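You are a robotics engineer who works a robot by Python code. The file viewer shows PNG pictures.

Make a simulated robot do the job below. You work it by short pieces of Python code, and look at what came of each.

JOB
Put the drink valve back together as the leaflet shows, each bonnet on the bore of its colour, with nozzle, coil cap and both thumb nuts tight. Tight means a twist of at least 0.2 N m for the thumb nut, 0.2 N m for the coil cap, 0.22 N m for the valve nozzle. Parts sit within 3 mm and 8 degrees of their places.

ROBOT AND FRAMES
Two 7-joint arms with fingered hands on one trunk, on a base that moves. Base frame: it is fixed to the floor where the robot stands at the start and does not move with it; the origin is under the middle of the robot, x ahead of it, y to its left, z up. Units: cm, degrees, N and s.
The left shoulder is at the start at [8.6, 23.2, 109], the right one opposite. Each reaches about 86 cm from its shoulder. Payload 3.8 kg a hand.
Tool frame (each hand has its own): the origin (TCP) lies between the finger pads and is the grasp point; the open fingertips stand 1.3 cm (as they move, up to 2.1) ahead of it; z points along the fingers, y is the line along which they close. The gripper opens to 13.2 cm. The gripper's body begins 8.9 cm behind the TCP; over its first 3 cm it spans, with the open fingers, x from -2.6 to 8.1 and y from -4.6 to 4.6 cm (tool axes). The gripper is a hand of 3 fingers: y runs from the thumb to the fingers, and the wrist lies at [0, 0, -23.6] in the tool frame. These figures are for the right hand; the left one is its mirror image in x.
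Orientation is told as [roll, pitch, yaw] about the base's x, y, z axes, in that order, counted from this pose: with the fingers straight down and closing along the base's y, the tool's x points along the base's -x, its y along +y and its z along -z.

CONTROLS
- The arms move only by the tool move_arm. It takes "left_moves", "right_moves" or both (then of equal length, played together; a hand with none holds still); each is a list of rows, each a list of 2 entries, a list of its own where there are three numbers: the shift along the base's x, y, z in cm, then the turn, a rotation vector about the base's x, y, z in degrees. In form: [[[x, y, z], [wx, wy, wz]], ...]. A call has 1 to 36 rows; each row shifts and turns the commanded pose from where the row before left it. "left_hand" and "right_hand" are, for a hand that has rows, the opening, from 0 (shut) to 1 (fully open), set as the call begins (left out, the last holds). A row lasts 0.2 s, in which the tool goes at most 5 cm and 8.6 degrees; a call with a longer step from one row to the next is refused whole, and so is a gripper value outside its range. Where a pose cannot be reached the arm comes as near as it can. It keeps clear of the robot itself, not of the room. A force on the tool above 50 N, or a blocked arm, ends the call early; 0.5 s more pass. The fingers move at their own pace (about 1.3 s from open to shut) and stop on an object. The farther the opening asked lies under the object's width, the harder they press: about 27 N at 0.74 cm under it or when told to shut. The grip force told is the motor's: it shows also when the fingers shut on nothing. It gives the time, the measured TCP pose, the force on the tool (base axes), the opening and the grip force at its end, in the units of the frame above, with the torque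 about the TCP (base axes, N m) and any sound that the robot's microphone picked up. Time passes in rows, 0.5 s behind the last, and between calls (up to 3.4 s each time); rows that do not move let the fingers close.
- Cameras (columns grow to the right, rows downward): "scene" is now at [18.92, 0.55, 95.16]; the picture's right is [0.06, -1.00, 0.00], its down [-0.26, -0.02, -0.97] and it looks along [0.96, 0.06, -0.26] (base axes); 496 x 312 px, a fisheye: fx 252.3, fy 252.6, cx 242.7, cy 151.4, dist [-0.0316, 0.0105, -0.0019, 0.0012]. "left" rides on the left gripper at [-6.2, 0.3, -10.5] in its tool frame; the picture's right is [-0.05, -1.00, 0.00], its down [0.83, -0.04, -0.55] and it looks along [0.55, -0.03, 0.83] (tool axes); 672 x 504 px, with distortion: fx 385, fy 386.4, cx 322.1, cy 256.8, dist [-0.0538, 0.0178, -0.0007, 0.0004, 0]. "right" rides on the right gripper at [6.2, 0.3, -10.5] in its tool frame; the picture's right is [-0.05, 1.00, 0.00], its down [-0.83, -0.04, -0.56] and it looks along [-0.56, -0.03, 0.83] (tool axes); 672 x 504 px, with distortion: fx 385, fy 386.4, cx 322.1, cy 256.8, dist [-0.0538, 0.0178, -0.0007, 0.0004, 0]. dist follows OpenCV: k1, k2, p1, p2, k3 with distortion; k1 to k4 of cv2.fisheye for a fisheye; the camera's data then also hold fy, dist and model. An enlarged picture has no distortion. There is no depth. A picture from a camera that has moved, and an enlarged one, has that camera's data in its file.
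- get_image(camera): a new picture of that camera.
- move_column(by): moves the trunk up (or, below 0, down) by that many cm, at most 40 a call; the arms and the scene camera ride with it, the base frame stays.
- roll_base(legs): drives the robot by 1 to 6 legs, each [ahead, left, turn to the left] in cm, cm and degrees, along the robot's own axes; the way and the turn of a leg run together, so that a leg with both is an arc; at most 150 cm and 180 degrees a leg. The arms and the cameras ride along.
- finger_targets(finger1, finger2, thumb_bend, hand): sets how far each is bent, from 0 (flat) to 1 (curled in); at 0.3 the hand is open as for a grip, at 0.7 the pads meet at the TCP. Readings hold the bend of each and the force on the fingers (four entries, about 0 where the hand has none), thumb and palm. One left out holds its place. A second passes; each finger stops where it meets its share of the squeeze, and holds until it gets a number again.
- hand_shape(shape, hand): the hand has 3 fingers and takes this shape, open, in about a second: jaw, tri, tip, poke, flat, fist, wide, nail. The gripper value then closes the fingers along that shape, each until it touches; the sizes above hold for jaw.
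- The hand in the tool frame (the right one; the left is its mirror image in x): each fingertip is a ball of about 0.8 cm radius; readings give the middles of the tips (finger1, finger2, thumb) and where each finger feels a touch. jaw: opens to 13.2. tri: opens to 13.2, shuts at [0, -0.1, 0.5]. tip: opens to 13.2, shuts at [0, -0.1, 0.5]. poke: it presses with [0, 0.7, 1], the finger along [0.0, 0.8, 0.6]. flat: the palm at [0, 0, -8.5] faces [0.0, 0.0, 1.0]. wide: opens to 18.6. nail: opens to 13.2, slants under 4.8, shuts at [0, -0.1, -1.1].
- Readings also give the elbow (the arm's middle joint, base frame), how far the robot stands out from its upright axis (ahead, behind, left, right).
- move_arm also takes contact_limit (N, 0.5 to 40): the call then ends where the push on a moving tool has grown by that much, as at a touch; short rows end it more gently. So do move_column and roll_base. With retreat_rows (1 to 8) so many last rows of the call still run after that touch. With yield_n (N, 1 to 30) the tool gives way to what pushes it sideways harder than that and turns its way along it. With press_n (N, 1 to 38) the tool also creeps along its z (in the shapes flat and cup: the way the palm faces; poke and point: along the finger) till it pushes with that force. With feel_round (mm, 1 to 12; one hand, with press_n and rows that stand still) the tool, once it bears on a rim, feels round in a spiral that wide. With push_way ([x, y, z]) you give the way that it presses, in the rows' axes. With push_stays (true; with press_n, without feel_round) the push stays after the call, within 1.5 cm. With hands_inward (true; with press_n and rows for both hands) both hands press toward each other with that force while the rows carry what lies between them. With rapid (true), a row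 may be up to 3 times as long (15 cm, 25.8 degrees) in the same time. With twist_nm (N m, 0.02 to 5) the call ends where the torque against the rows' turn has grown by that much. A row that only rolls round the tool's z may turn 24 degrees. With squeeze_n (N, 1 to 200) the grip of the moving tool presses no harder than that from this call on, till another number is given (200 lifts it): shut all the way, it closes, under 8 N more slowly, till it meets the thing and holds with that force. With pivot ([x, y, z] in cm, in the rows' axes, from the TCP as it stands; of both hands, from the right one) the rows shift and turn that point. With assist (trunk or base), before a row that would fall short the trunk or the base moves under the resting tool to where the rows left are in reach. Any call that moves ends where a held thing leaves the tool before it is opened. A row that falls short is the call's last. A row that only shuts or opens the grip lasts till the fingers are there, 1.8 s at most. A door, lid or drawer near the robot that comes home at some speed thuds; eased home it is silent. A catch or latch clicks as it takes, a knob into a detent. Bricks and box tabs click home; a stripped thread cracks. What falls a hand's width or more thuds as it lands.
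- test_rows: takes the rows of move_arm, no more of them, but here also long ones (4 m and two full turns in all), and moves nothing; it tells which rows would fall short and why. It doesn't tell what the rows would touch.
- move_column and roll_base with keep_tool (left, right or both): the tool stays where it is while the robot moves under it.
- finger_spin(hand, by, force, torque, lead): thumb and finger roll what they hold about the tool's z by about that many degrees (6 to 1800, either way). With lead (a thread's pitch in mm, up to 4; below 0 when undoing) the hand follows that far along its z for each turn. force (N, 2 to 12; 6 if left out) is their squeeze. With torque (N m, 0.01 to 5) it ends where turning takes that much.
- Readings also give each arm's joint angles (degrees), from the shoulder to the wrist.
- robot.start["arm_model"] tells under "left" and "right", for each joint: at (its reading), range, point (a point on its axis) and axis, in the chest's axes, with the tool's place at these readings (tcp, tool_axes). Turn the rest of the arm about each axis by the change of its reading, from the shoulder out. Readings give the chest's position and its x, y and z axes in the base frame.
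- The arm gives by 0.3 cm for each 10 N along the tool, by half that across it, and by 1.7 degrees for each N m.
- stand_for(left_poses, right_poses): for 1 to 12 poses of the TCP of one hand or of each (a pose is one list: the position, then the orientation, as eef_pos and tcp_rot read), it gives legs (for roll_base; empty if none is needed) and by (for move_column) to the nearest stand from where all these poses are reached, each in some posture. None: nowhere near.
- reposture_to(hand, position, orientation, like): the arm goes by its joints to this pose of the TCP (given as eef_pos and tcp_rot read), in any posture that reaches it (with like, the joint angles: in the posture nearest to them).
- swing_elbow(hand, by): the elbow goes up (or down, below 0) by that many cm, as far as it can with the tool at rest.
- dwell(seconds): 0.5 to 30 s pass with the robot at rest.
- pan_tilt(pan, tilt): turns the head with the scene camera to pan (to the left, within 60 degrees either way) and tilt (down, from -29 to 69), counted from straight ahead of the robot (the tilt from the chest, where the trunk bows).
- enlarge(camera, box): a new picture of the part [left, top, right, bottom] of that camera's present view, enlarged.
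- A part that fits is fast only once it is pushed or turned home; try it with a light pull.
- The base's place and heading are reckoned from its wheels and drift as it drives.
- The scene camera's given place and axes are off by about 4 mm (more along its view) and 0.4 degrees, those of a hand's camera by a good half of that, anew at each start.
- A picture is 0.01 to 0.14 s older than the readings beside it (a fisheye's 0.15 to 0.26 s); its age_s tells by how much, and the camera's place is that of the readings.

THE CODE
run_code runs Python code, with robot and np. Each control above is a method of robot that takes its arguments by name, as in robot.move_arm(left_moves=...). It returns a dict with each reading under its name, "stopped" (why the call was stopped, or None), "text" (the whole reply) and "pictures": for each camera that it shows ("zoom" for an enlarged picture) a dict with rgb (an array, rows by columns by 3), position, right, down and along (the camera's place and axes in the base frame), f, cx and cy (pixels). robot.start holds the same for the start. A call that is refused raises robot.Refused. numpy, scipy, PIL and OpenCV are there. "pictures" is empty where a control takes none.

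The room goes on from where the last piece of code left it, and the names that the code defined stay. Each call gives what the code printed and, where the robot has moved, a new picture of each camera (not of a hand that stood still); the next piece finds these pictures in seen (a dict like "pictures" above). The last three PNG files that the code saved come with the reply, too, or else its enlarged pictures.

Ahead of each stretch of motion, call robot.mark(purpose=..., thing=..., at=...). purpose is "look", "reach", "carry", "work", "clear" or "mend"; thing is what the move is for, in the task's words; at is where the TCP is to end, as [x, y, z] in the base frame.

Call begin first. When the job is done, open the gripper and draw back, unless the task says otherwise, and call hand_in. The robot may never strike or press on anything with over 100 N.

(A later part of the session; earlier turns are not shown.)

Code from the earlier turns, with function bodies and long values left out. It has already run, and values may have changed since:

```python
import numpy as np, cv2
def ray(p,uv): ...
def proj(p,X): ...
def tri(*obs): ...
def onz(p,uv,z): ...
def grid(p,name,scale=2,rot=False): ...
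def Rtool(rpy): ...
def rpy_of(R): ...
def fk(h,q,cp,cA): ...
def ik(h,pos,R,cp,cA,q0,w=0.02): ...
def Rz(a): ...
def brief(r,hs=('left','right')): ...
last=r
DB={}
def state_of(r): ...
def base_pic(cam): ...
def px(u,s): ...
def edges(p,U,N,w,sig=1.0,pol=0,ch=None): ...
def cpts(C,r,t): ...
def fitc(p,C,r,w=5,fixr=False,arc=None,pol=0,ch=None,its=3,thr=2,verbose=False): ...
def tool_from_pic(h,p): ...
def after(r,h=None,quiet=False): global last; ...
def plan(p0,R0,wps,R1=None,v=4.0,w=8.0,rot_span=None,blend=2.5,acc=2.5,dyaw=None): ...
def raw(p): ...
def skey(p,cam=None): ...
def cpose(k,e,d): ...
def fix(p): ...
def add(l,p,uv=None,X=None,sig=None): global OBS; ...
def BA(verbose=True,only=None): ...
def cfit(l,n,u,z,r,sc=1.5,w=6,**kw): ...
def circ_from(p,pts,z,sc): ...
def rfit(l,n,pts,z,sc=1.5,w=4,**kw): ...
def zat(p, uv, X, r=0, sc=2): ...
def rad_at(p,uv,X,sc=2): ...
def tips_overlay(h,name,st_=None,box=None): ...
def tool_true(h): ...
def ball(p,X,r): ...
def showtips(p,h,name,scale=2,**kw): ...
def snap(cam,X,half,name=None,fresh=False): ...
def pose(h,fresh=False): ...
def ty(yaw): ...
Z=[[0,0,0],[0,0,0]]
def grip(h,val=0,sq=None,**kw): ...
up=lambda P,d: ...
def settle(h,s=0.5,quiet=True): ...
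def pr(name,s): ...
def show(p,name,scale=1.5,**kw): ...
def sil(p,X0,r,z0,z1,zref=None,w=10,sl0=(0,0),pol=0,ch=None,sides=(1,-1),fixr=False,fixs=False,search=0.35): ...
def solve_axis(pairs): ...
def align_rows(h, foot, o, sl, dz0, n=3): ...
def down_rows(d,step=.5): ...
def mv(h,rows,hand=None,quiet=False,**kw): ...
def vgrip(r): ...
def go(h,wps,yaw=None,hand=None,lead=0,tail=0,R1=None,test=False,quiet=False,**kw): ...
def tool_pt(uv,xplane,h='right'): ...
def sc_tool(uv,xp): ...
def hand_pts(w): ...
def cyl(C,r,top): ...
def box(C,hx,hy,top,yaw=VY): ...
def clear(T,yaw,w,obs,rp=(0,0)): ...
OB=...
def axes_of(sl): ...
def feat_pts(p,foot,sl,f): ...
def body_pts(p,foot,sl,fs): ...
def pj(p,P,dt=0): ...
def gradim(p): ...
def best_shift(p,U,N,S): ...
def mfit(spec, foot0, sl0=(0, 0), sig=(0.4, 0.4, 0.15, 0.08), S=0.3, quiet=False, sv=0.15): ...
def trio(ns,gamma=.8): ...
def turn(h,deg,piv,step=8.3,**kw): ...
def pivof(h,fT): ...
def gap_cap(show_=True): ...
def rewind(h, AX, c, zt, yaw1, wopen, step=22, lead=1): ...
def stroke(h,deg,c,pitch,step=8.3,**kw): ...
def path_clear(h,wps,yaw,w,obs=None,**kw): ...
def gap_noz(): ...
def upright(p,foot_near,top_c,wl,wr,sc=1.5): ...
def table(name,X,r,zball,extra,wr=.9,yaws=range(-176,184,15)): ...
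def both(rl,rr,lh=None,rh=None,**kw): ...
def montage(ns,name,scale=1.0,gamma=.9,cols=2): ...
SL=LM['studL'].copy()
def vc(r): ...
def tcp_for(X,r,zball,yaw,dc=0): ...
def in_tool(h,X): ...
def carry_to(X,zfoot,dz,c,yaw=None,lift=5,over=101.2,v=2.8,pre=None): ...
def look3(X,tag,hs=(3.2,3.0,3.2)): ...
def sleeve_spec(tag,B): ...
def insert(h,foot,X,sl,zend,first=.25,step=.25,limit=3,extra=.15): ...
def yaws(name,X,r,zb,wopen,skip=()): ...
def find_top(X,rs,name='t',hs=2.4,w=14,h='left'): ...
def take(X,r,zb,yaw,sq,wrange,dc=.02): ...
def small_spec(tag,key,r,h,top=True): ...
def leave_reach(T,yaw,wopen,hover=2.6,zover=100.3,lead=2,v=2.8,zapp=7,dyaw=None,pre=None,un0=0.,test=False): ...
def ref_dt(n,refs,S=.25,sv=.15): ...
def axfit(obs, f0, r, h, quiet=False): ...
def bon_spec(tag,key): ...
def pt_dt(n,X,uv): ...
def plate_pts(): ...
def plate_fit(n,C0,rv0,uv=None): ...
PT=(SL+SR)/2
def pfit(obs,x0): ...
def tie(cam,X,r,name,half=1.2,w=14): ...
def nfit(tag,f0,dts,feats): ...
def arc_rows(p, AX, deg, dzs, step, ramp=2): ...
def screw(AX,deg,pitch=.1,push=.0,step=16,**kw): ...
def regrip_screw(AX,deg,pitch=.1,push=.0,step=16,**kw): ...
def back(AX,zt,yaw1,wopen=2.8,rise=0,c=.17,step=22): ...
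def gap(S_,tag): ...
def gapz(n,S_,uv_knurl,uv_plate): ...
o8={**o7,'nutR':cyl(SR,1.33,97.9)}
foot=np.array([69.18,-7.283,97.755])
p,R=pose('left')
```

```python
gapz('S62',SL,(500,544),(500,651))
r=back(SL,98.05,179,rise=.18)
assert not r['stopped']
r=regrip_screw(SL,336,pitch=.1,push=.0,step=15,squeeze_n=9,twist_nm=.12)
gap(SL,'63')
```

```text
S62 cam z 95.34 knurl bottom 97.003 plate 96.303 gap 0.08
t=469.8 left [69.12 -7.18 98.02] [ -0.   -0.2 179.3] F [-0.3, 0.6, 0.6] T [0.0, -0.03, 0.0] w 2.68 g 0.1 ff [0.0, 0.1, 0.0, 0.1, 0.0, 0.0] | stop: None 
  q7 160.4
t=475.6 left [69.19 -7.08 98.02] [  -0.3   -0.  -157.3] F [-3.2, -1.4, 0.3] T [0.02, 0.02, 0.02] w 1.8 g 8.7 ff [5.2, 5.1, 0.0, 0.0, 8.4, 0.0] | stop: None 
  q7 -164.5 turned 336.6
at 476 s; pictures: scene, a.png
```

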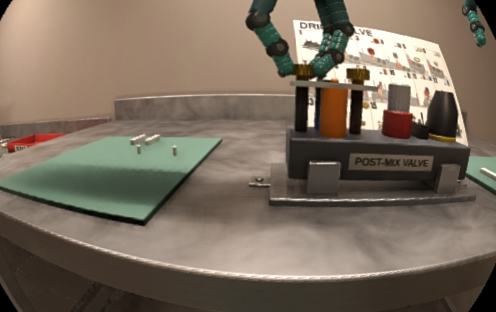

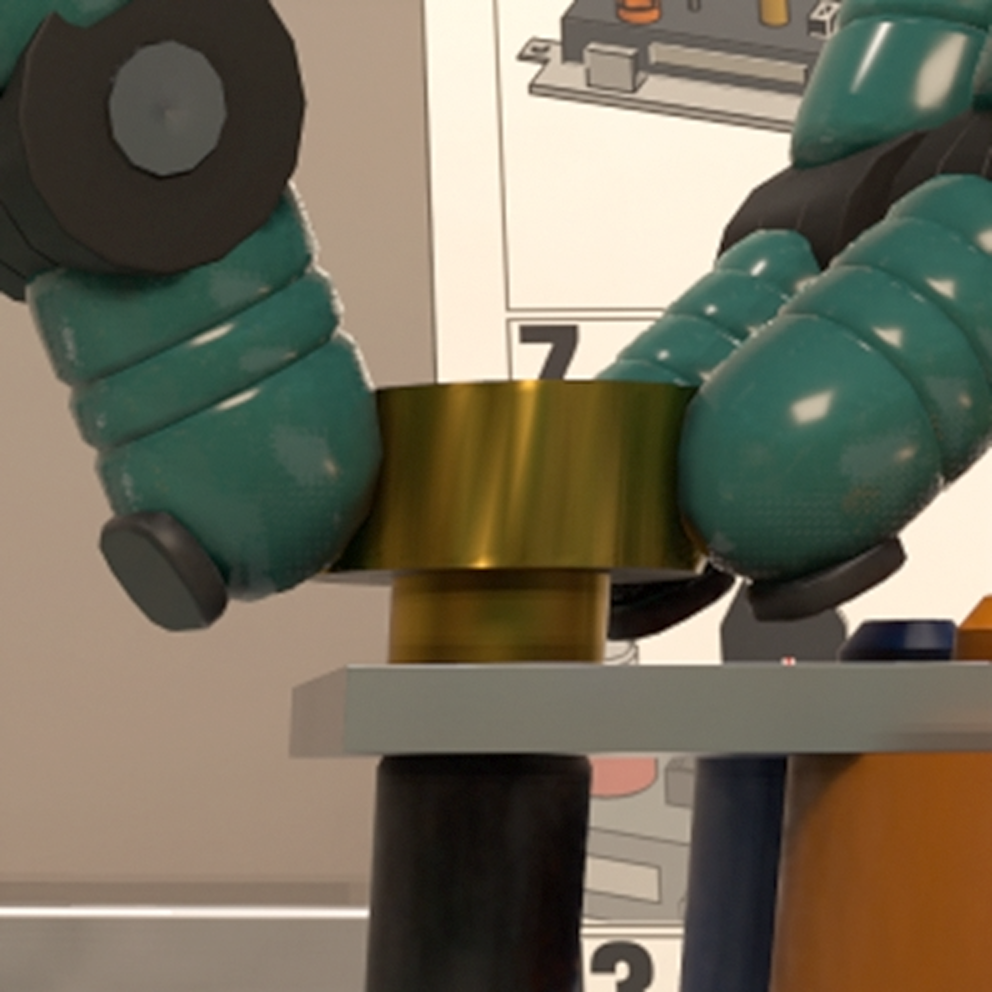

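```python
gapz('S63',SL,(500,569),(500,663))
r=back(SL,97.98,125,rise=.25)
assert not r['stopped']
r=regrip_screw(SL,180,pitch=.08,push=.0,step=7,squeeze_n=20,twist_nm=.15)
```

```text
S63 cam z 95.64 knurl bottom 96.856 plate 96.253 gap -0.017
t=480.3 left [69.41 -7.25 97.94] [ -0.1   0.1 125.4] F [0.3, 0.2, 0.4] T [0.0, 0.01, -0.03] w 2.6 g 0.0 ff [0.1, 0.0, 0.1, 0.0, 0.1, 0.0] | stop: None 
  q7 109.8
t=487.3 left [69.08 -7.25 97.75] [  0.3   0.2 -54.4] F [-2.7, -1.2, -0.4] T [0.0, 0.01, 0.14] w 1.74 g 20.1 ff [9.5, 11.0, 0.1, 0.0, 19.0, 0.0] | stop: None 
  q7 -62.8 turned 179.7
at 487 s; pictures: scene, left
```

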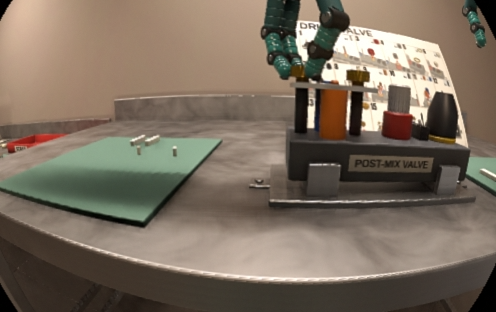

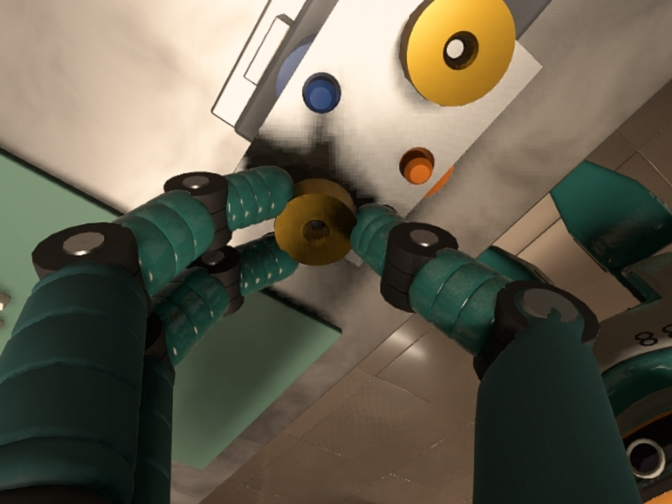

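```python
p,R=pose('left')
rows=arc_rows(p,SL,-42,lambda a:.04*min(1,a*5),2.2,ramp=0)+[Z]*2
r=mv('left',rows,squeeze_n=24,twist_nm=.18); print(r['left_joint angles']); print(r['text'][:450])
p,R=pose('left'); F=np.array(r.get('left_mean force',r['left_contact_force'])); d=(SL-p)/100
print('about the stud',round(r['left_torque'][2]-(d[0]*F[1]-d[1]*F[0]),3))
gap(SL,'64')
```

```text
t=493.3 left [69.24 -6.82 97.91] [  0.1   0.4 -96.4] F [-2.4, 4.1, 0.2] T [0.02, 0.03, 0.09] w 1.61 g 24.5 ff [14.6, 7.7, 0.0, 0.1, 21.7, 0.0] | stop: None 
[125.7, 41.6, -68.8, 97.4, -75.5, 98.6, -104.4]
time_s: 493.3
left_eef_pos: [69.22, -6.8, 97.95]
left_tcp_rot: [0.0, 0.4, -96.4]
left_contact_force: [-2.4, 4.1, 0.2]
left_mean force: [-2.02, 3.25, 0.14]
left_torque: [0.02, 0.03, 0.09]
left_width: 1.61
left_grasp_force: 24.5
left_shape: tip
left_bend: [0.64, 0.69, 0.65]
left_finger forces: [14.6, 7.7, 0.0, 0.1, 21.7, 0.0]
left_fingertips: [[-1.26, 1.84, 0.56], [1.2, 1.1, 0.38], [0.04, -1.59, 0.36]]
left_touch: [[-0.93, 1.23, 0.48], [0.64, 0.94,
about the stud 0.097
at 493 s; pictures: scene, left, a.png
```

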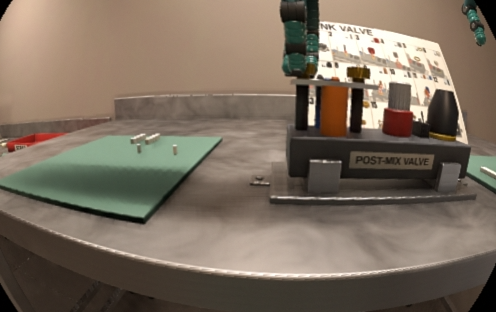

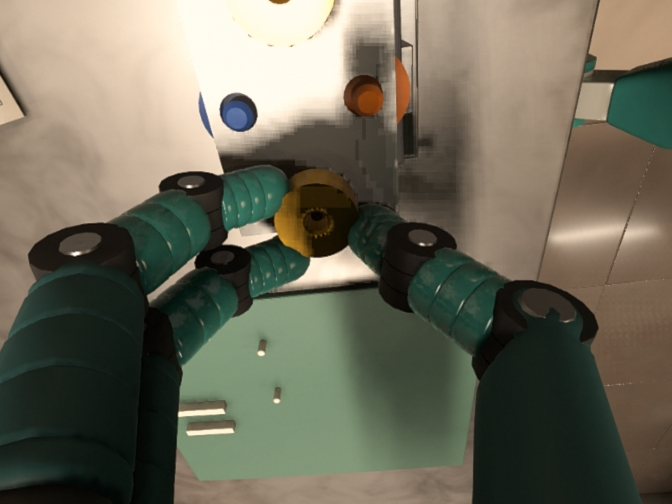

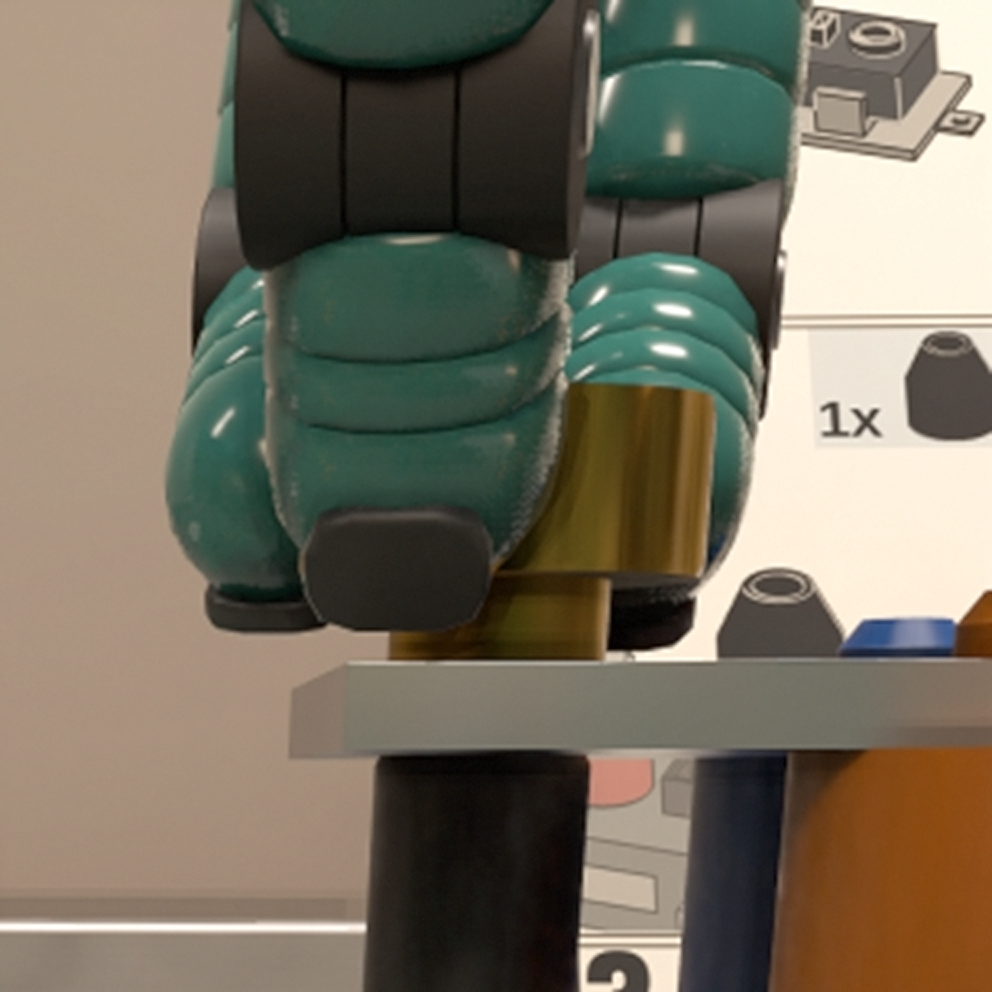

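```python
gapz('S64',SL,(600,571),(600,661))
print([k for k in last.keys()])
pL=snap('left',np.r_[SL[:2],97.6],1.8,'L64'); show(pL,'a.png',1.5,gamma=.6)
base_pic('right'); pR=snap('right',np.r_[SL[:2],97.4],2.2,'R64'); show(pR,'b.png',1.5,gamma=.7);
```

```text
S64 cam z 95.47 knurl bottom 96.813 plate 96.231 gap -0.038
['stopped', 'text', 'time_s', 'left_eef_pos', 'left_tcp_rot', 'left_contact_force', 'left_mean force', 'left_torque', 'left_width', 'left_grasp_force', 'left_shape', 'left_bend', 'left_finger forces', 'left_fingertips', 'left_touch', 'left_joint angles', 'left_elbow', 'right_eef_pos', 'right_tcp_rot', 'right_contact_force', 'right_mean force', 'right_torque', 'right_width', 'right_grasp_force', 'right_shape', 'right_bend', 'right_finger forces', 'right_fingertips', 'right_joint angles', 'right_elbow', "left joints allow a turn about the tool's z of", 'trunk travel left (down, up)', 'robot x, y, heading', 'stands out', 'chest position', 'chest axes', 'head pan, tilt', 'pictures']
at 493 s; pictures: a.png, b.png
```

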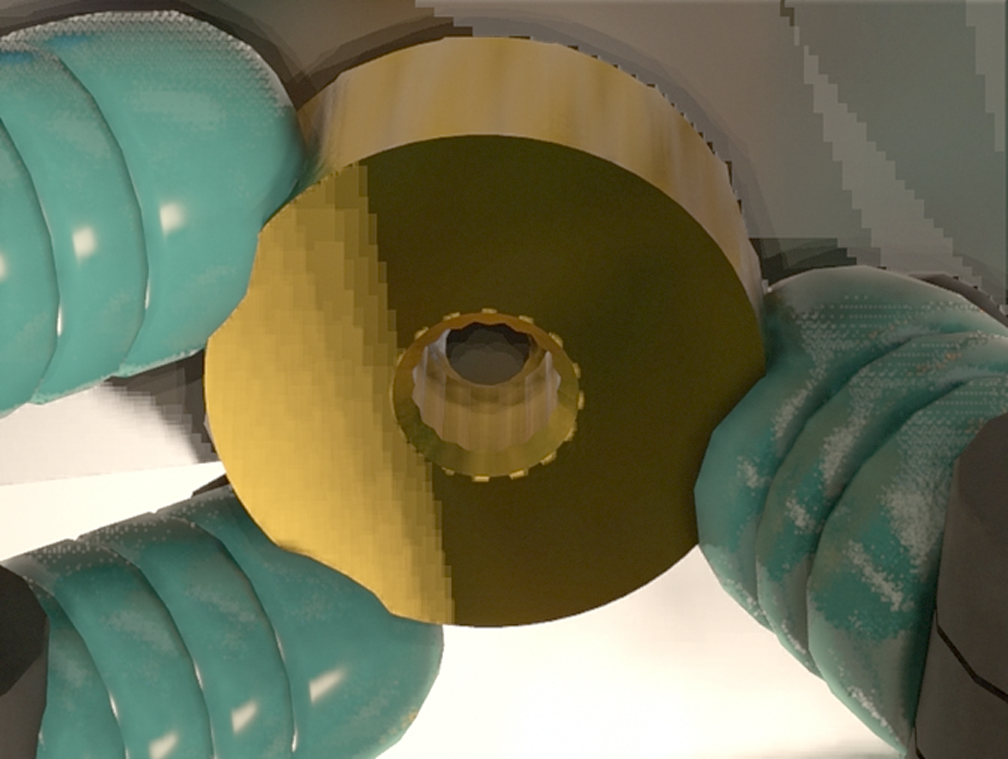

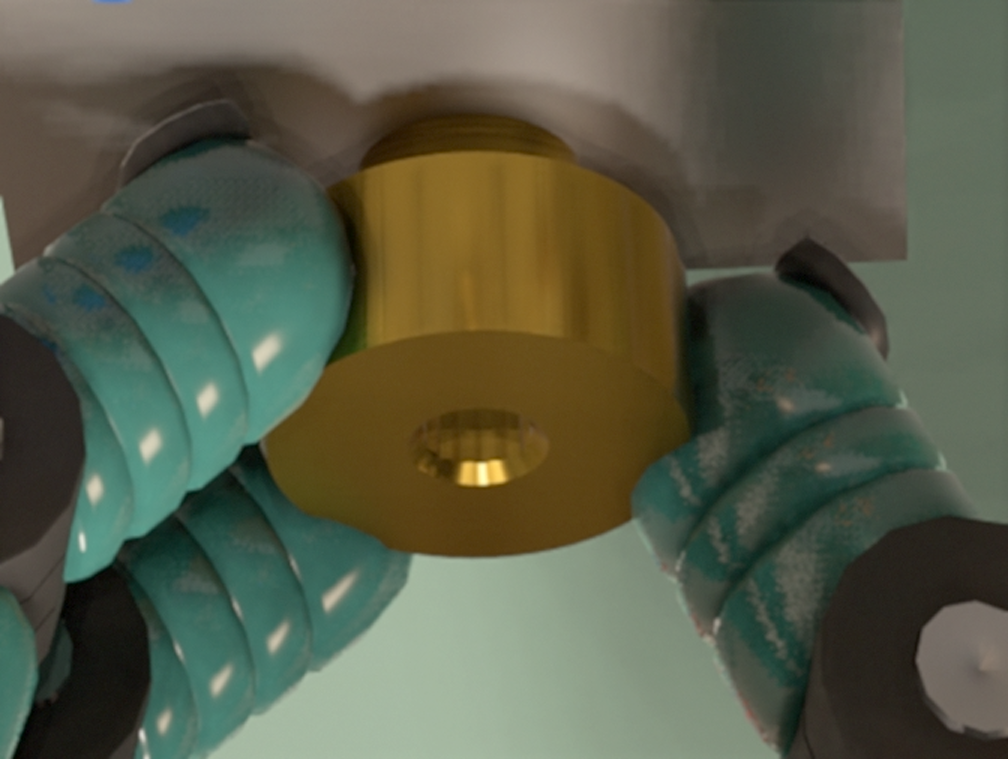

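```python
ims=[]
def tq(r,AX):
    p,R=pose('left'); F=np.array(r['left_contact_force']); d=(AX-p)/100
    return r['left_torque'][2]-(d[0]*F[1]-d[1]*F[0])
for k in range(3):
    p,R=pose('left'); F=np.array(last['left_contact_force'])
    pc=p-np.r_[.045*F[:2],0]
    r=mv('left',arc_rows(pc,SL,-7,lambda a:0,2.4,ramp=0),squeeze_n=27)
    t=tq(r,SL); print('   torque about the stud',round(t,3),r['left_fingertips'])
    snap('left',np.r_[SL[:2],97.6],1.8,'L65_%d'%k); ims.append('L65_%d'%k)
    if t>.27: break
montage(['L64']+ims,'a.png',.9,gamma=.6)
```

```text
t=494.2 left [69.33 -6.72 97.94] [  -0.3    0.5 -103.2] F [-1.4, 4.4, 0.9] T [-0.01, 0.0, 0.16] w 1.61 g 27.4 ff [16.1, 7.8, 0.1, 0.0, 23.3, 0.1] | stop: None 
   torque about the stud 0.169 [[-1.26, 1.84, 0.56], [1.28, 0.91, 0.44], [0.04, -1.59, 0.36]]
t=495.0 left [69.31 -6.76 97.85] [   0.2    0.3 -109.8] F [-0.7, 4.8, 0.6] T [-0.01, 0.03, 0.25] w 1.63 g 26.9 ff [15.0, 10.1, 0.0, 0.0, 23.8, 0.0] | stop: None 
   torque about the stud 0.255 [[-1.2, 1.97, 0.49], [1.25, 1.0, 0.3], [0.04, -1.59, 0.36]]
t=496.2 left [69.32 -6.62 97.75] [  -0.     0.1 -117.4] F [0.5, 6.5, -0.1] T [0.02, -0.02, 0.03] w 1.55 g 27.5 ff [17.2, 9.5, 0.0, 0.0, 21.9, 0.0] | stop: None 
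   torque about the stud 0.029 [[-1.2, 1.97, 0.49], [1.22, 0.81, 0.41], [0.04, -1.59, 0.36]]
at 496 s; pictures: scene, left, a.png
```

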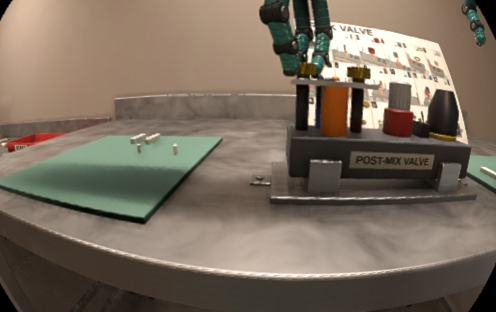

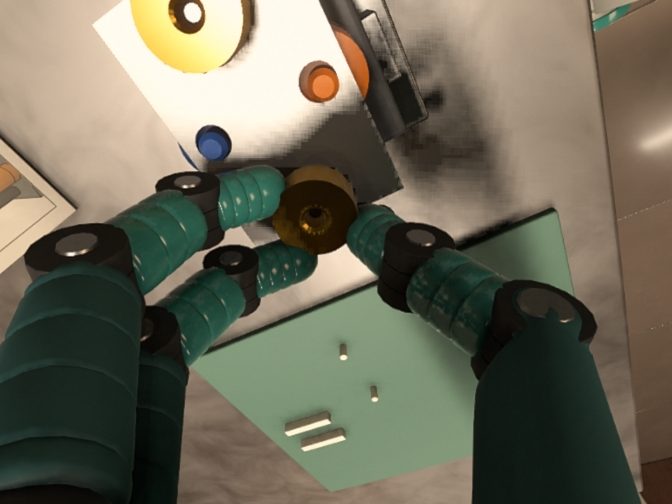

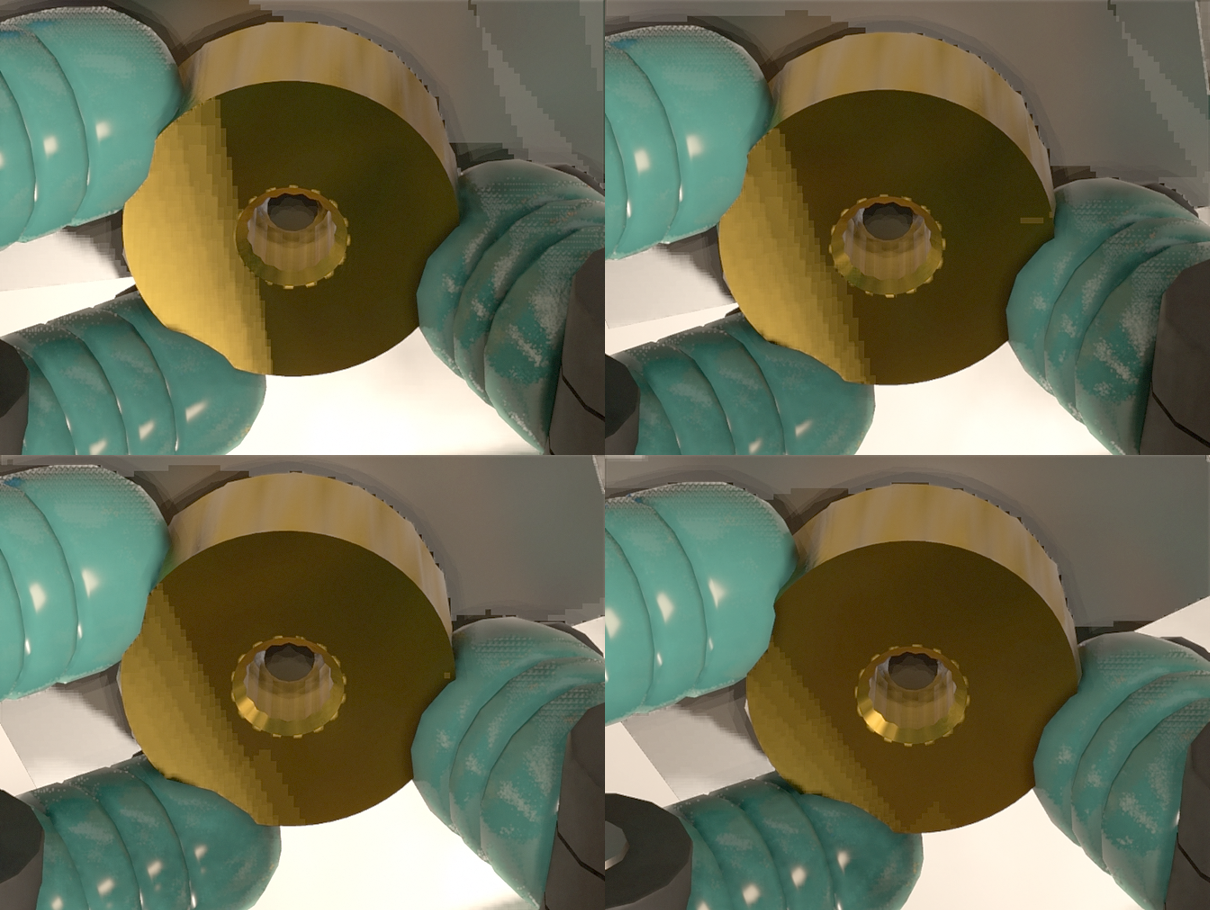

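```python
for n in ('R13l','R13m','R10l','R5l','S2f'):
    p=DB[n]; print(n,p['cam'],np.round(p['position'],1),p['rgb'].shape)
montage(['R13l','R13m','R10l','R5l'],'a.png',1.0,gamma=.7)
show(DB['S2f'],'b.png',2,gamma=.7)
print(OB['lever'],OB['socket']); print([k for k in DB if k.startswith('S') and k[1] in '012' and len(k)<7])
```

```text
R13l right [ 72.7 -41.9 102.1] (506, 672, 3)
R13m right [ 72.7 -41.9 102.1] (506, 672, 3)
R10l right [ 70.4 -18.9 104.1] (506, 672, 3)
R5l right [ 75.3 -47.8 101.3] (506, 672, 3)
S2f scene [ 42.  -13.2  95.5] (496, 496, 3)
('c', array([ 79.5, -53.5]), 1.5, 98.3) ('b', array([ 70.44, -21.72]), (1.25, 0.64, 3.7), 92.6)
['S1a', 'S1b', 'S2a', 'S2b', 'S2c', 'S2d', 'S2e', 'S2f', 'S10', 'S12', 'S14', 'S15', 'S15b', 'S15c', 'S15d', 'S16', 'S17', 'S18', 'S19', 'S20', 'S22', 'S23', 'S24', 'S25', 'S26', 'S27', 'S28', 'S29']
at 496 s; pictures: a.png, b.png
```

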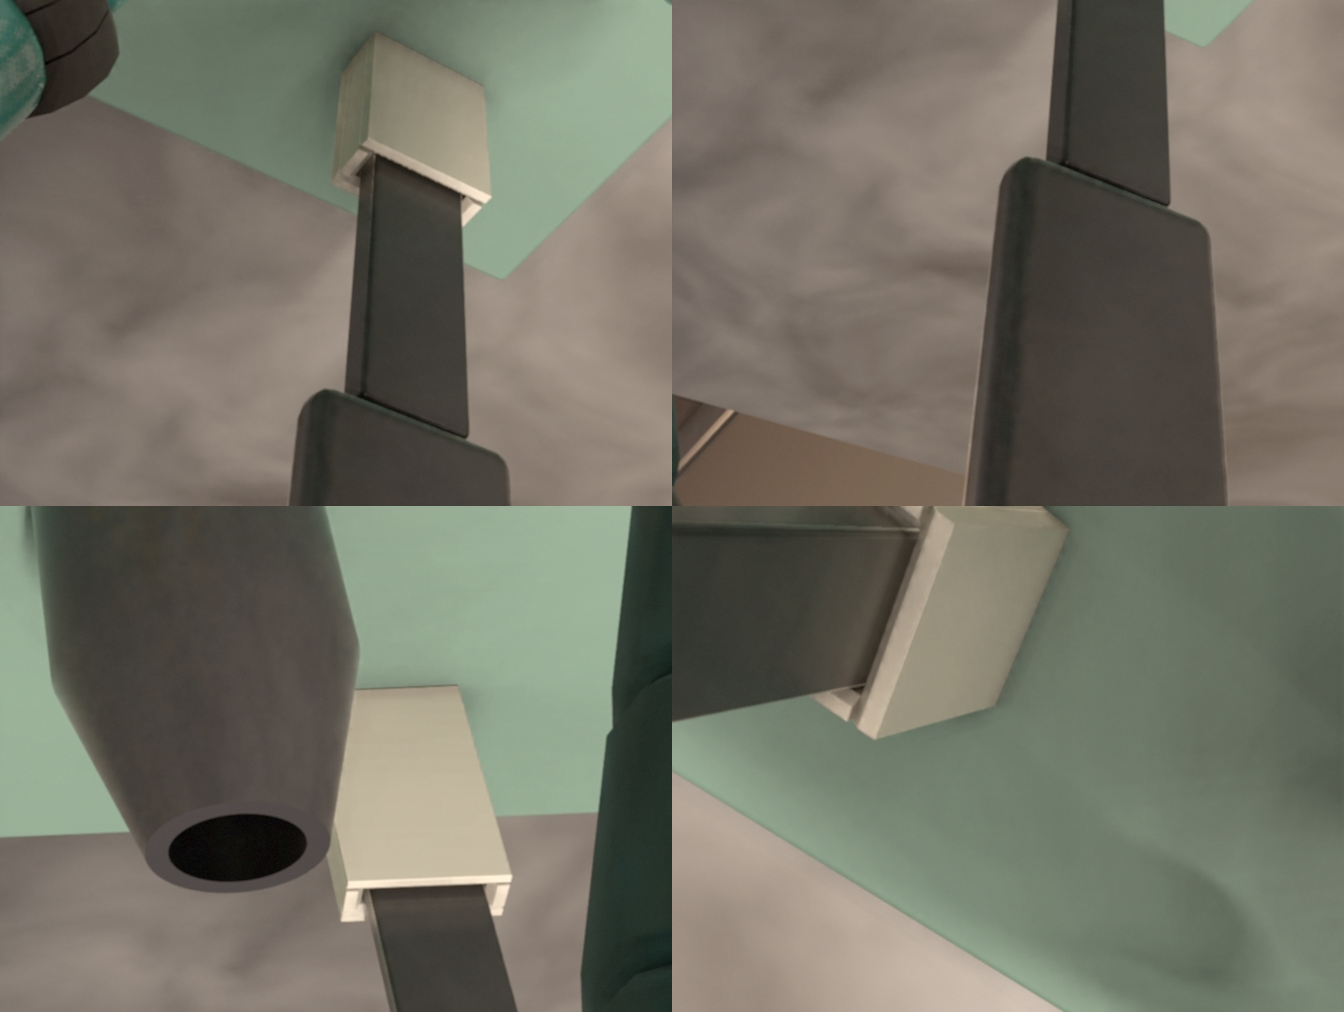

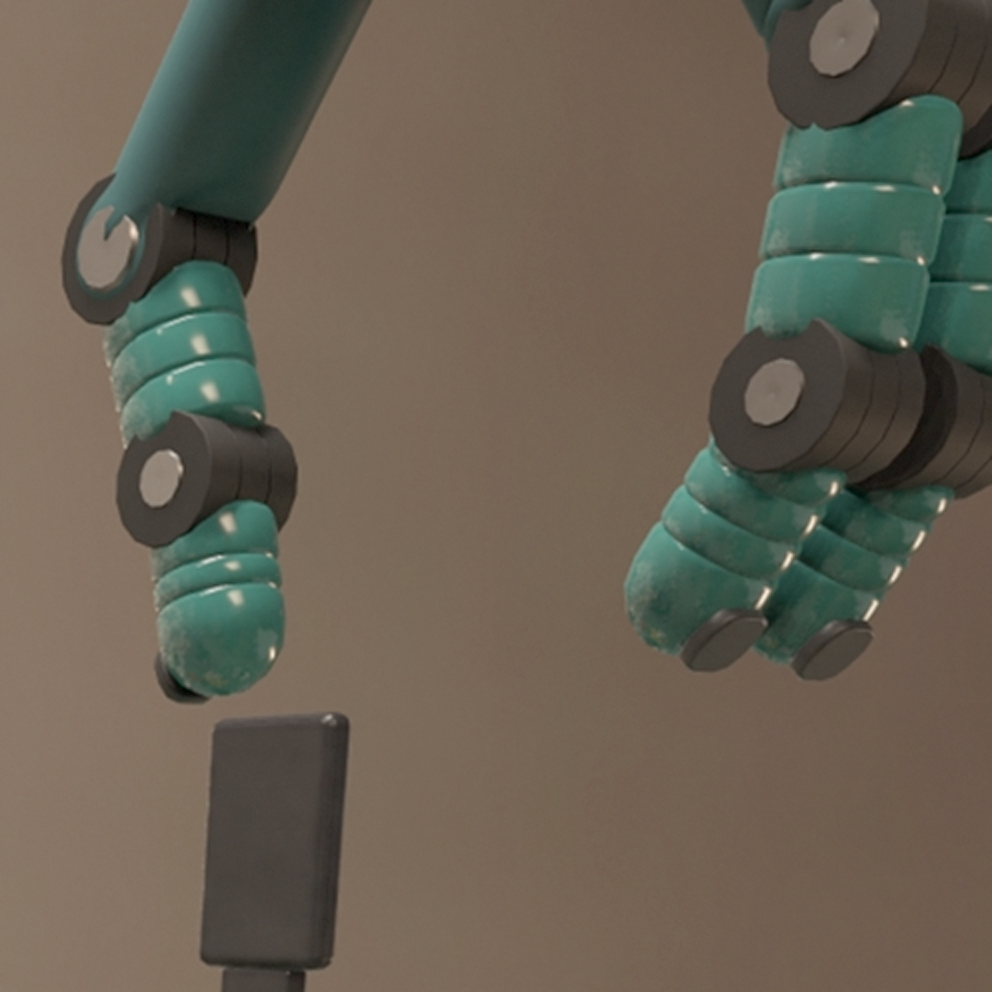

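```python
print([(k,DB[k]['cam']) for k in DB if not (k[0] in 'SLR' and k[1:3].isdigit() and int(k[1:3])>=16)])
montage(['S1a','S1b','S2a','S2b','S2c','S2d','S2e'],'a.png',.7,gamma=.9,cols=4)
```

```text
[('L1a', 'left'), ('R1a', 'right'), ('S1a', 'scene'), ('L1b', 'left'), ('R1b', 'right'), ('S1b', 'scene'), ('R1c', 'right'), ('R1d', 'right'), ('L1c', 'left'), ('L1d', 'left'), ('R2a', 'right'), ('R2b', 'right'), ('R2c', 'right'), ('R2d', 'right'), ('S2a', 'scene'), ('S2b', 'scene'), ('S2c', 'scene'), ('S2d', 'scene'), ('S2e', 'scene'), ('L2a', 'left'), ('L2b', 'left'), ('R2e', 'right'), ('R2f', 'right'), ('R2g', 'right'), ('S2f', 'scene'), ('t', 'left'), ('t2', 'left'), ('S3', 'scene'), ('L3', 'left'), ('R3', 'right'), ('R3b', 'right'), ('R3c', 'right'), ('R3d', 'right'), ('R3e', 'right'), ('R3f', 'right'), ('R4', 'right'), ('R4b', 'right'), ('R5n', 'right'), ('R5o', 'right'), ('R5l', 'right'), ('S6', 'scene'), ('L6', 'left'), ('R6', 'right'), ('R7', 'right'), ('R7d', 'right'), ('S8', 'scene'), ('L8', 'left'), ('R8', 'right'), ('R9', 'right'), ('S10', 'scene'), ('R10', 'right'), ('R10l', 'right'), ('R10n', 'right'), ('R10d', 'right'), ('R11', 'right'), ('S12', 'scene'), ('R12', 'right'), ('R13', 'right'), ('R13l', 'right'), ('R13m', 'right'), ('S14', 'scene'), ('L14', 'left'), ('R14', 'right'), ('L15a', 'left'), ('R15', 'right'), ('S15', 'scene'), ('L15b', 'left'), ('S15b', 'scene'), ('L15c', 'left'), ('L15d', 'left'), ('L15e', 'left'), ('R15b', 'right'), ('R15c', 'right'), ('R15d', 'right'), ('S15c', 'scene'), ('S15d', 'scene'), ('t0', 'left'), ('t3', 'scene')]
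at 496 s; pictures: a.png
```

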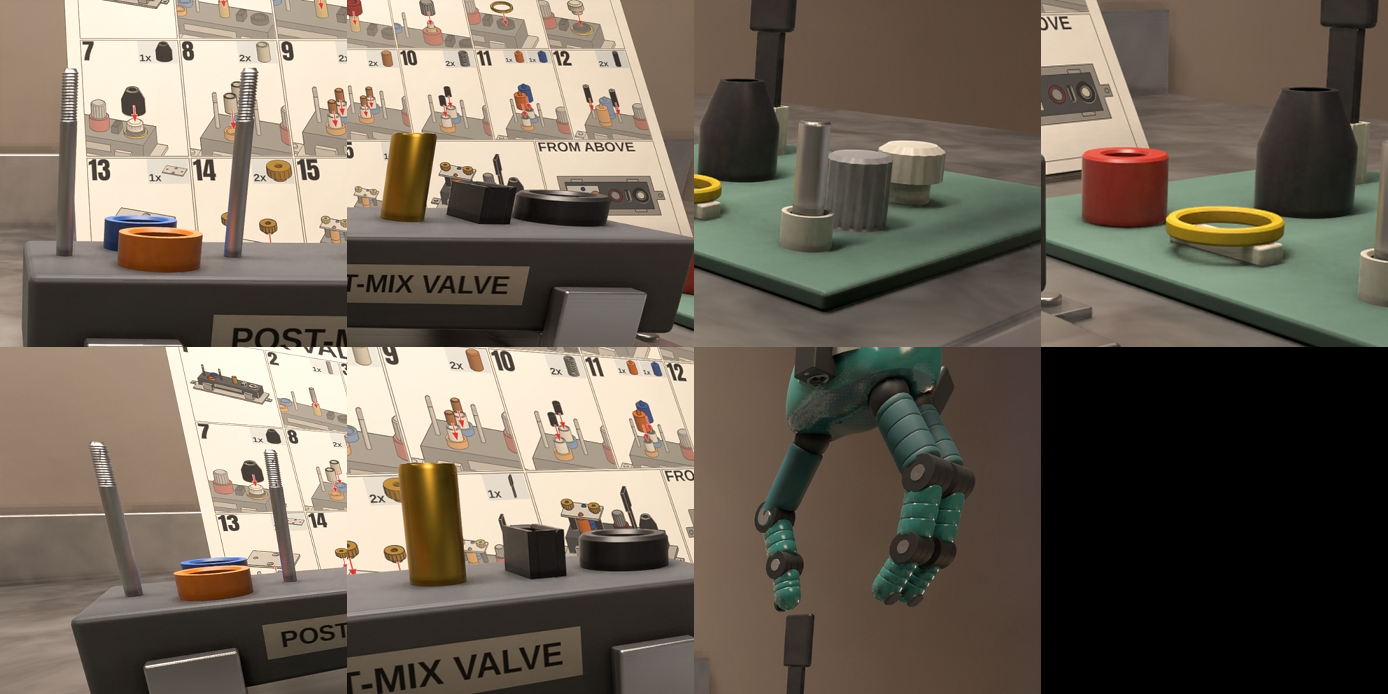

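```python
robot.mark(purpose='look',thing='lever and its socket',at=pose('right')[0].round(1).tolist())
r=after(robot.pan_tilt(pan=-35,tilt=12))
pS=snap('scene',[79.5,-53.5,92.3],7.5,'S66'); show(pS,'a.png',2,gamma=.7)
pS2=snap('scene',[70.4,-21.7,92.5],2.5,'S66s'); show(pS2,'b.png',2,gamma=.6);
```

```text
t=497.7 left [69.33 -6.62 97.74] [  -0.     0.1 -117.5] F [-0.3, 6.8, -0.2] T [0.0, 0.02, 0.06] w 1.58 g 27.5 ff [17.8, 9.0, 0.1, 0.0, 22.2, 0.0] | stop: None 
t=497.7 right [ 70.62 -35.24 106.04] [ 0.2 -0.3 92.8] F [1.0, -0.5, 0.1] T [0.01, 0.0, -0.02] w 4.78 g 0.1 ff [0.0, 0.0, 0.0, 0.1, 0.1, 0.1] | stop: None
at 498 s; pictures: scene, a.png, b.png
```

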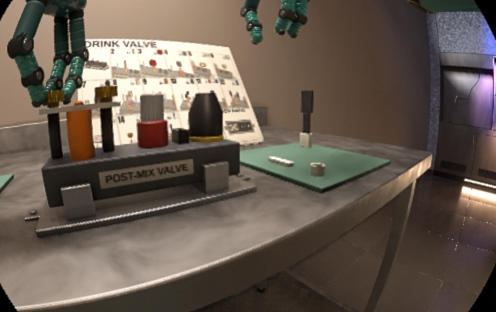

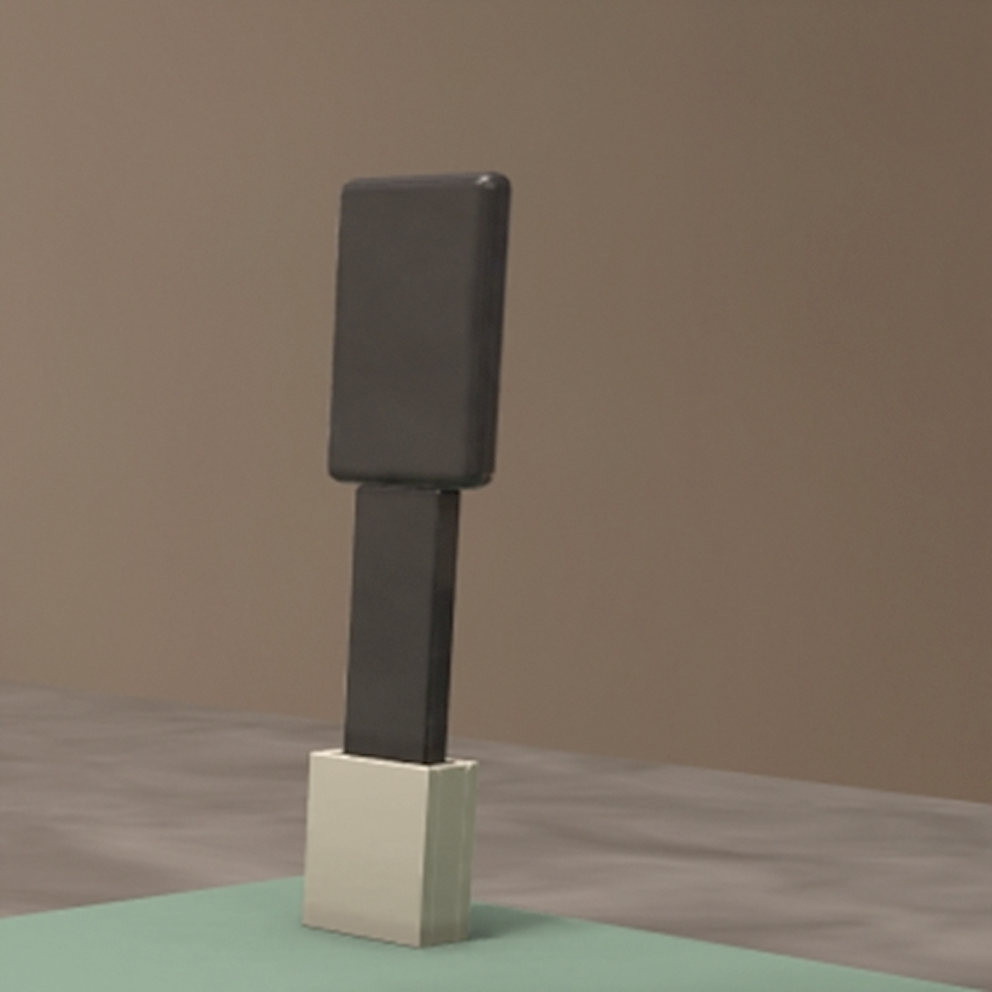

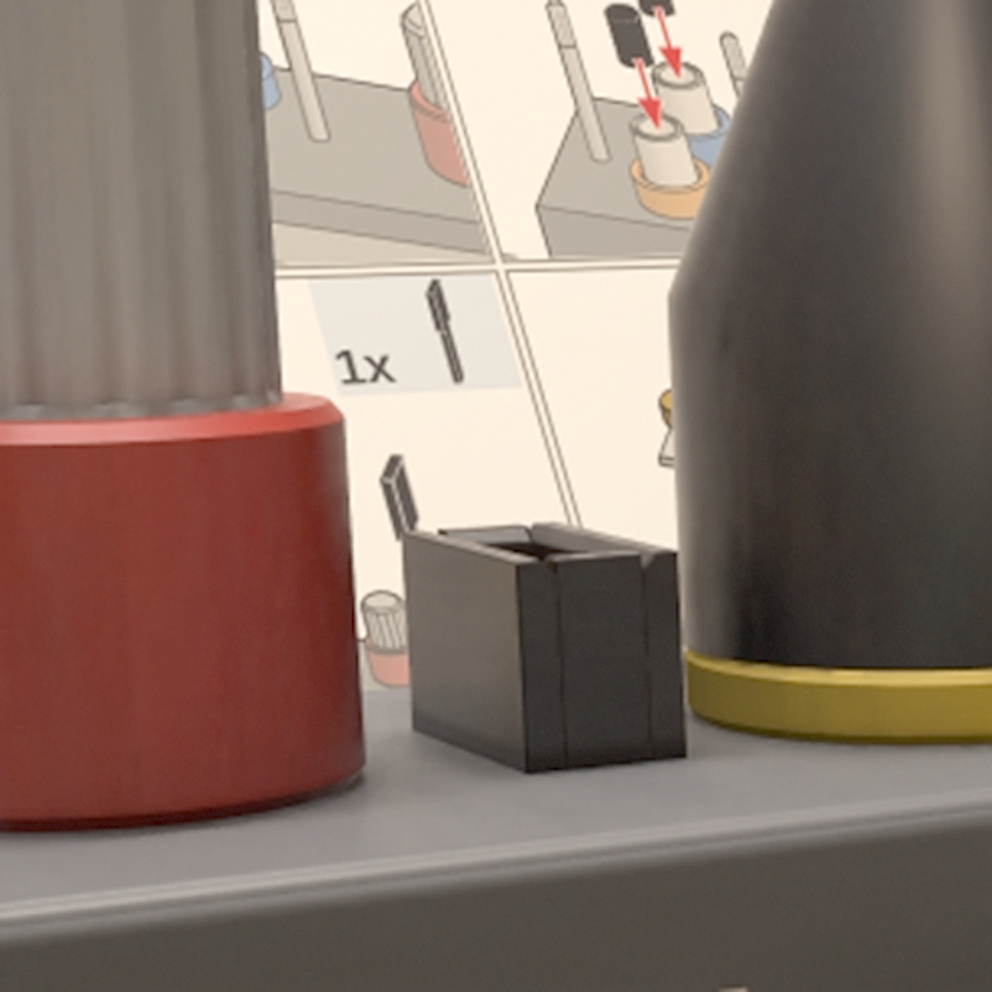

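```python
p13=DB['R13l']; p13m=DB['R13m']; p10=DB['R10l']
A,e=tri((pS,px((429,768),2)),(p13,(369,140))); print('holder -x+y',A,e)
B_,e=tri((pS,px((311,753),2)),(p13,(491,198))); print('holder +x+y',B_,e,'len',np.linalg.norm(A-B_),'yaw',np.degrees(np.arctan2(*(B_-A)[[1,0]])))
for u in ((347,375),(511,369)): print(onz(p10,u,(A[2]+B_[2])/2))
a,e=tri((pS,px((441,491),2)),(p13,(364,397))); print('stem top -x+y',a,e)
b,e=tri((pS,px((357,486),2)),(p13,(468,436))); print('stem top +x+y',b,e,'width',np.linalg.norm(a-b),'yaw',np.degrees(np.arctan2(*(b-a)[[1,0]])))
ux=(B_-A)/np.linalg.norm(B_-A); ux[2]=0; uy=np.array([-ux[1],ux[0],0])
def onplane(p,uv,P0,n,sc=2):
    o,d=ray(p,px(uv,sc)); return o+d*((P0-o)@n)/(d@n)
c=onplane(pS,(460,490),a,ux); print('stem thickness',(a-c)@uy)
mid=(a+b)/2-uy*((a-c)@uy)/2; print('stem top centre',mid)
print('paddle top',onplane(pS,(428,174),mid,uy),'edges',[(onplane(pS,u,mid,uy)-mid)@ux for u in ((336,330),(502,330))])
print('mat',onplane(pS,(420,947),A,uy))
```

```text
holder -x+y [ 79.247 -52.38   88.813] [0.108, 0.108]
holder +x+y [ 81.729 -52.189  88.801] [0.093, 0.093] len 2.489645839858614 yaw 4.4019303425552225
[ 79.394 -52.389  88.807]
[ 81.924 -52.226  88.807]
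stem top -x+y [ 79.702 -52.767  93.258] [0.111, 0.111]
stem top +x+y [ 81.344 -52.551  93.285] [0.093, 0.093] width 1.656430207478049 yaw 7.483895647190242
stem thickness 0.6445640889066402
stem top centre [ 80.548 -52.981  93.271]
paddle top [ 80.439 -52.989  98.319] edges [np.float64(1.6431100817141746), np.float64(-1.762558737782183)]
mat [ 79.083 -52.393  85.872]
at 498 s; pictures: none, as the robot has not moved
```

```python
LV=np.array([80.55,-52.95,98.3]); YV=4.4
pl,Rl=pose('left'); pr,Rr=pose('right')
d0=np.array([0,-.1,.3])
rl=[Z,[d0.tolist(),[0,0,0]]]+plan(pl+d0,Rl,[np.r_[pl[:2]+d0[:2],102.5],[62,9,105]],None,v=2.8,blend=2)
rr=[Z]*2+plan(pr,Rr,[up(LV,5.5),up(LV,2.2)],Rtool([0,0,YV]),v=2.8,blend=2,rot_span=(0,1))+[Z]
a=both(rl,rr,lh=2.9/13.2,rh=3.4/13.2)
print(len(rl),len(rr),robot.test_rows(left_moves=a['left_moves'],right_moves=a['right_moves'])['text'])
```

```text
13 18 every row is in reach
left fingertips at the last pose, as now bent (base frame): [[63.1, 6.7, 104.7], [63.2, 9.3, 104.9], [60.5, 9.4, 104.8]]
right fingertips at the last pose, as now bent (base frame): [[79.0, -49.9, 100.1], [81.4, -49.7, 100.0], [80.7, -56.3, 100.2]]
at 498 s; pictures: scene
```

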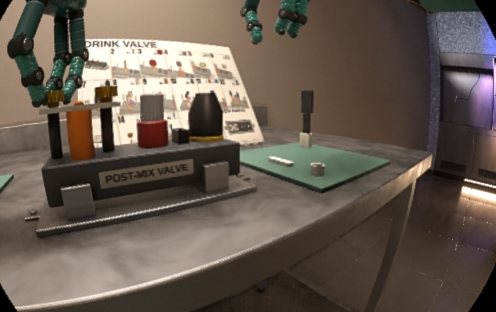

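```python
o9={**o8,'nutL':cyl(SL,1.3,97.9)}
for w in (2.9,3.3,3.6):
  for dy_,dz_ in ((-.3,0),(-.4,.15),(-.45,.35)):
    T=pl+[0,dy_,dz_]; print(w,dy_,dz_,clear(T,-117.5,w,{'nutL':o9['nutL']}),clear(T,-117.5,w,o8))
```

```text
2.9 -0.3 0 (0.21, 'nutL') (0.09, 'plate')
2.9 -0.4 0.15 (0.23, 'nutL') (0.22, 'bp')
2.9 -0.45 0.35 (0.2, 'nutL') (0.27, 'bp')
3.3 -0.3 0 (0.4, 'nutL') (0.09, 'bp')
3.3 -0.4 0.15 (0.43, 'nutL') (0.08, 'bp')
3.3 -0.45 0.35 (0.4, 'nutL') (0.16, 'bp')
3.6 -0.3 0 (0.54, 'nutL') (0.01, 'bp')
3.6 -0.4 0.15 (0.58, 'nutL') (-0.01, 'bp')
3.6 -0.45 0.35 (0.55, 'nutL') (0.09, 'bp')
at 498 s; pictures: none, as the robot has not moved
```

```python
rl=[[[0,-.05,.08],[0,0,0]],[[0,-.05,.25],[0,0,0]]]+plan(pl+[0,-.1,.33],Rl,[np.r_[pl[:2]+[0,-.1],102.5],[62,9,105]],None,v=2.8,blend=2)
a=both(rl,rr,lh=3.0/13.2,rh=3.4/13.2)
robot.mark(purpose='reach',thing='black lever',at=[80.55,-52.95,97.0])
r=after(robot.move_arm(**a)); print(r['right_joint angles'])
pR=snap('right',LV-[0,0,3],3.5,'R67'); show(pR,'a.png',1.5,gamma=.6)
pS=snap('scene',LV-[0,0,.5],4.5,'S67'); show(pS,'b.png',2,gamma=.7)
snap('scene',np.r_[PT[:2],95.5],5.8,'S67v'); show(DB['S67v'],'c.png',2,gamma=.8);
```

```text
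t=503.3 left [ 62.     8.62 105.2 ] [   0.1    0.2 -117.4] F [0.4, 0.5, 0.5] T [0.01, 0.04, -0.02] w 3.1 g 0.1 ff [0.0, 0.1, 0.0, 0.1, 0.1, 0.0] | stop: None 
t=503.3 right [ 80.53 -52.97 100.54] [ 0.2 -0.1  4.5] F [-0.5, 0.1, 0.0] T [-0.05, 0.01, -0.03] w 3.34 g 0.1 ff [0.0, 0.0, 0.0, 0.0, 0.0, 0.0] | stop: None 
[110.0, 89.7, -64.6, 73.5, 98.6, -105.9, -79.3]
at 503 s; pictures: scene, right, left, a.png, b.png, c.png
```

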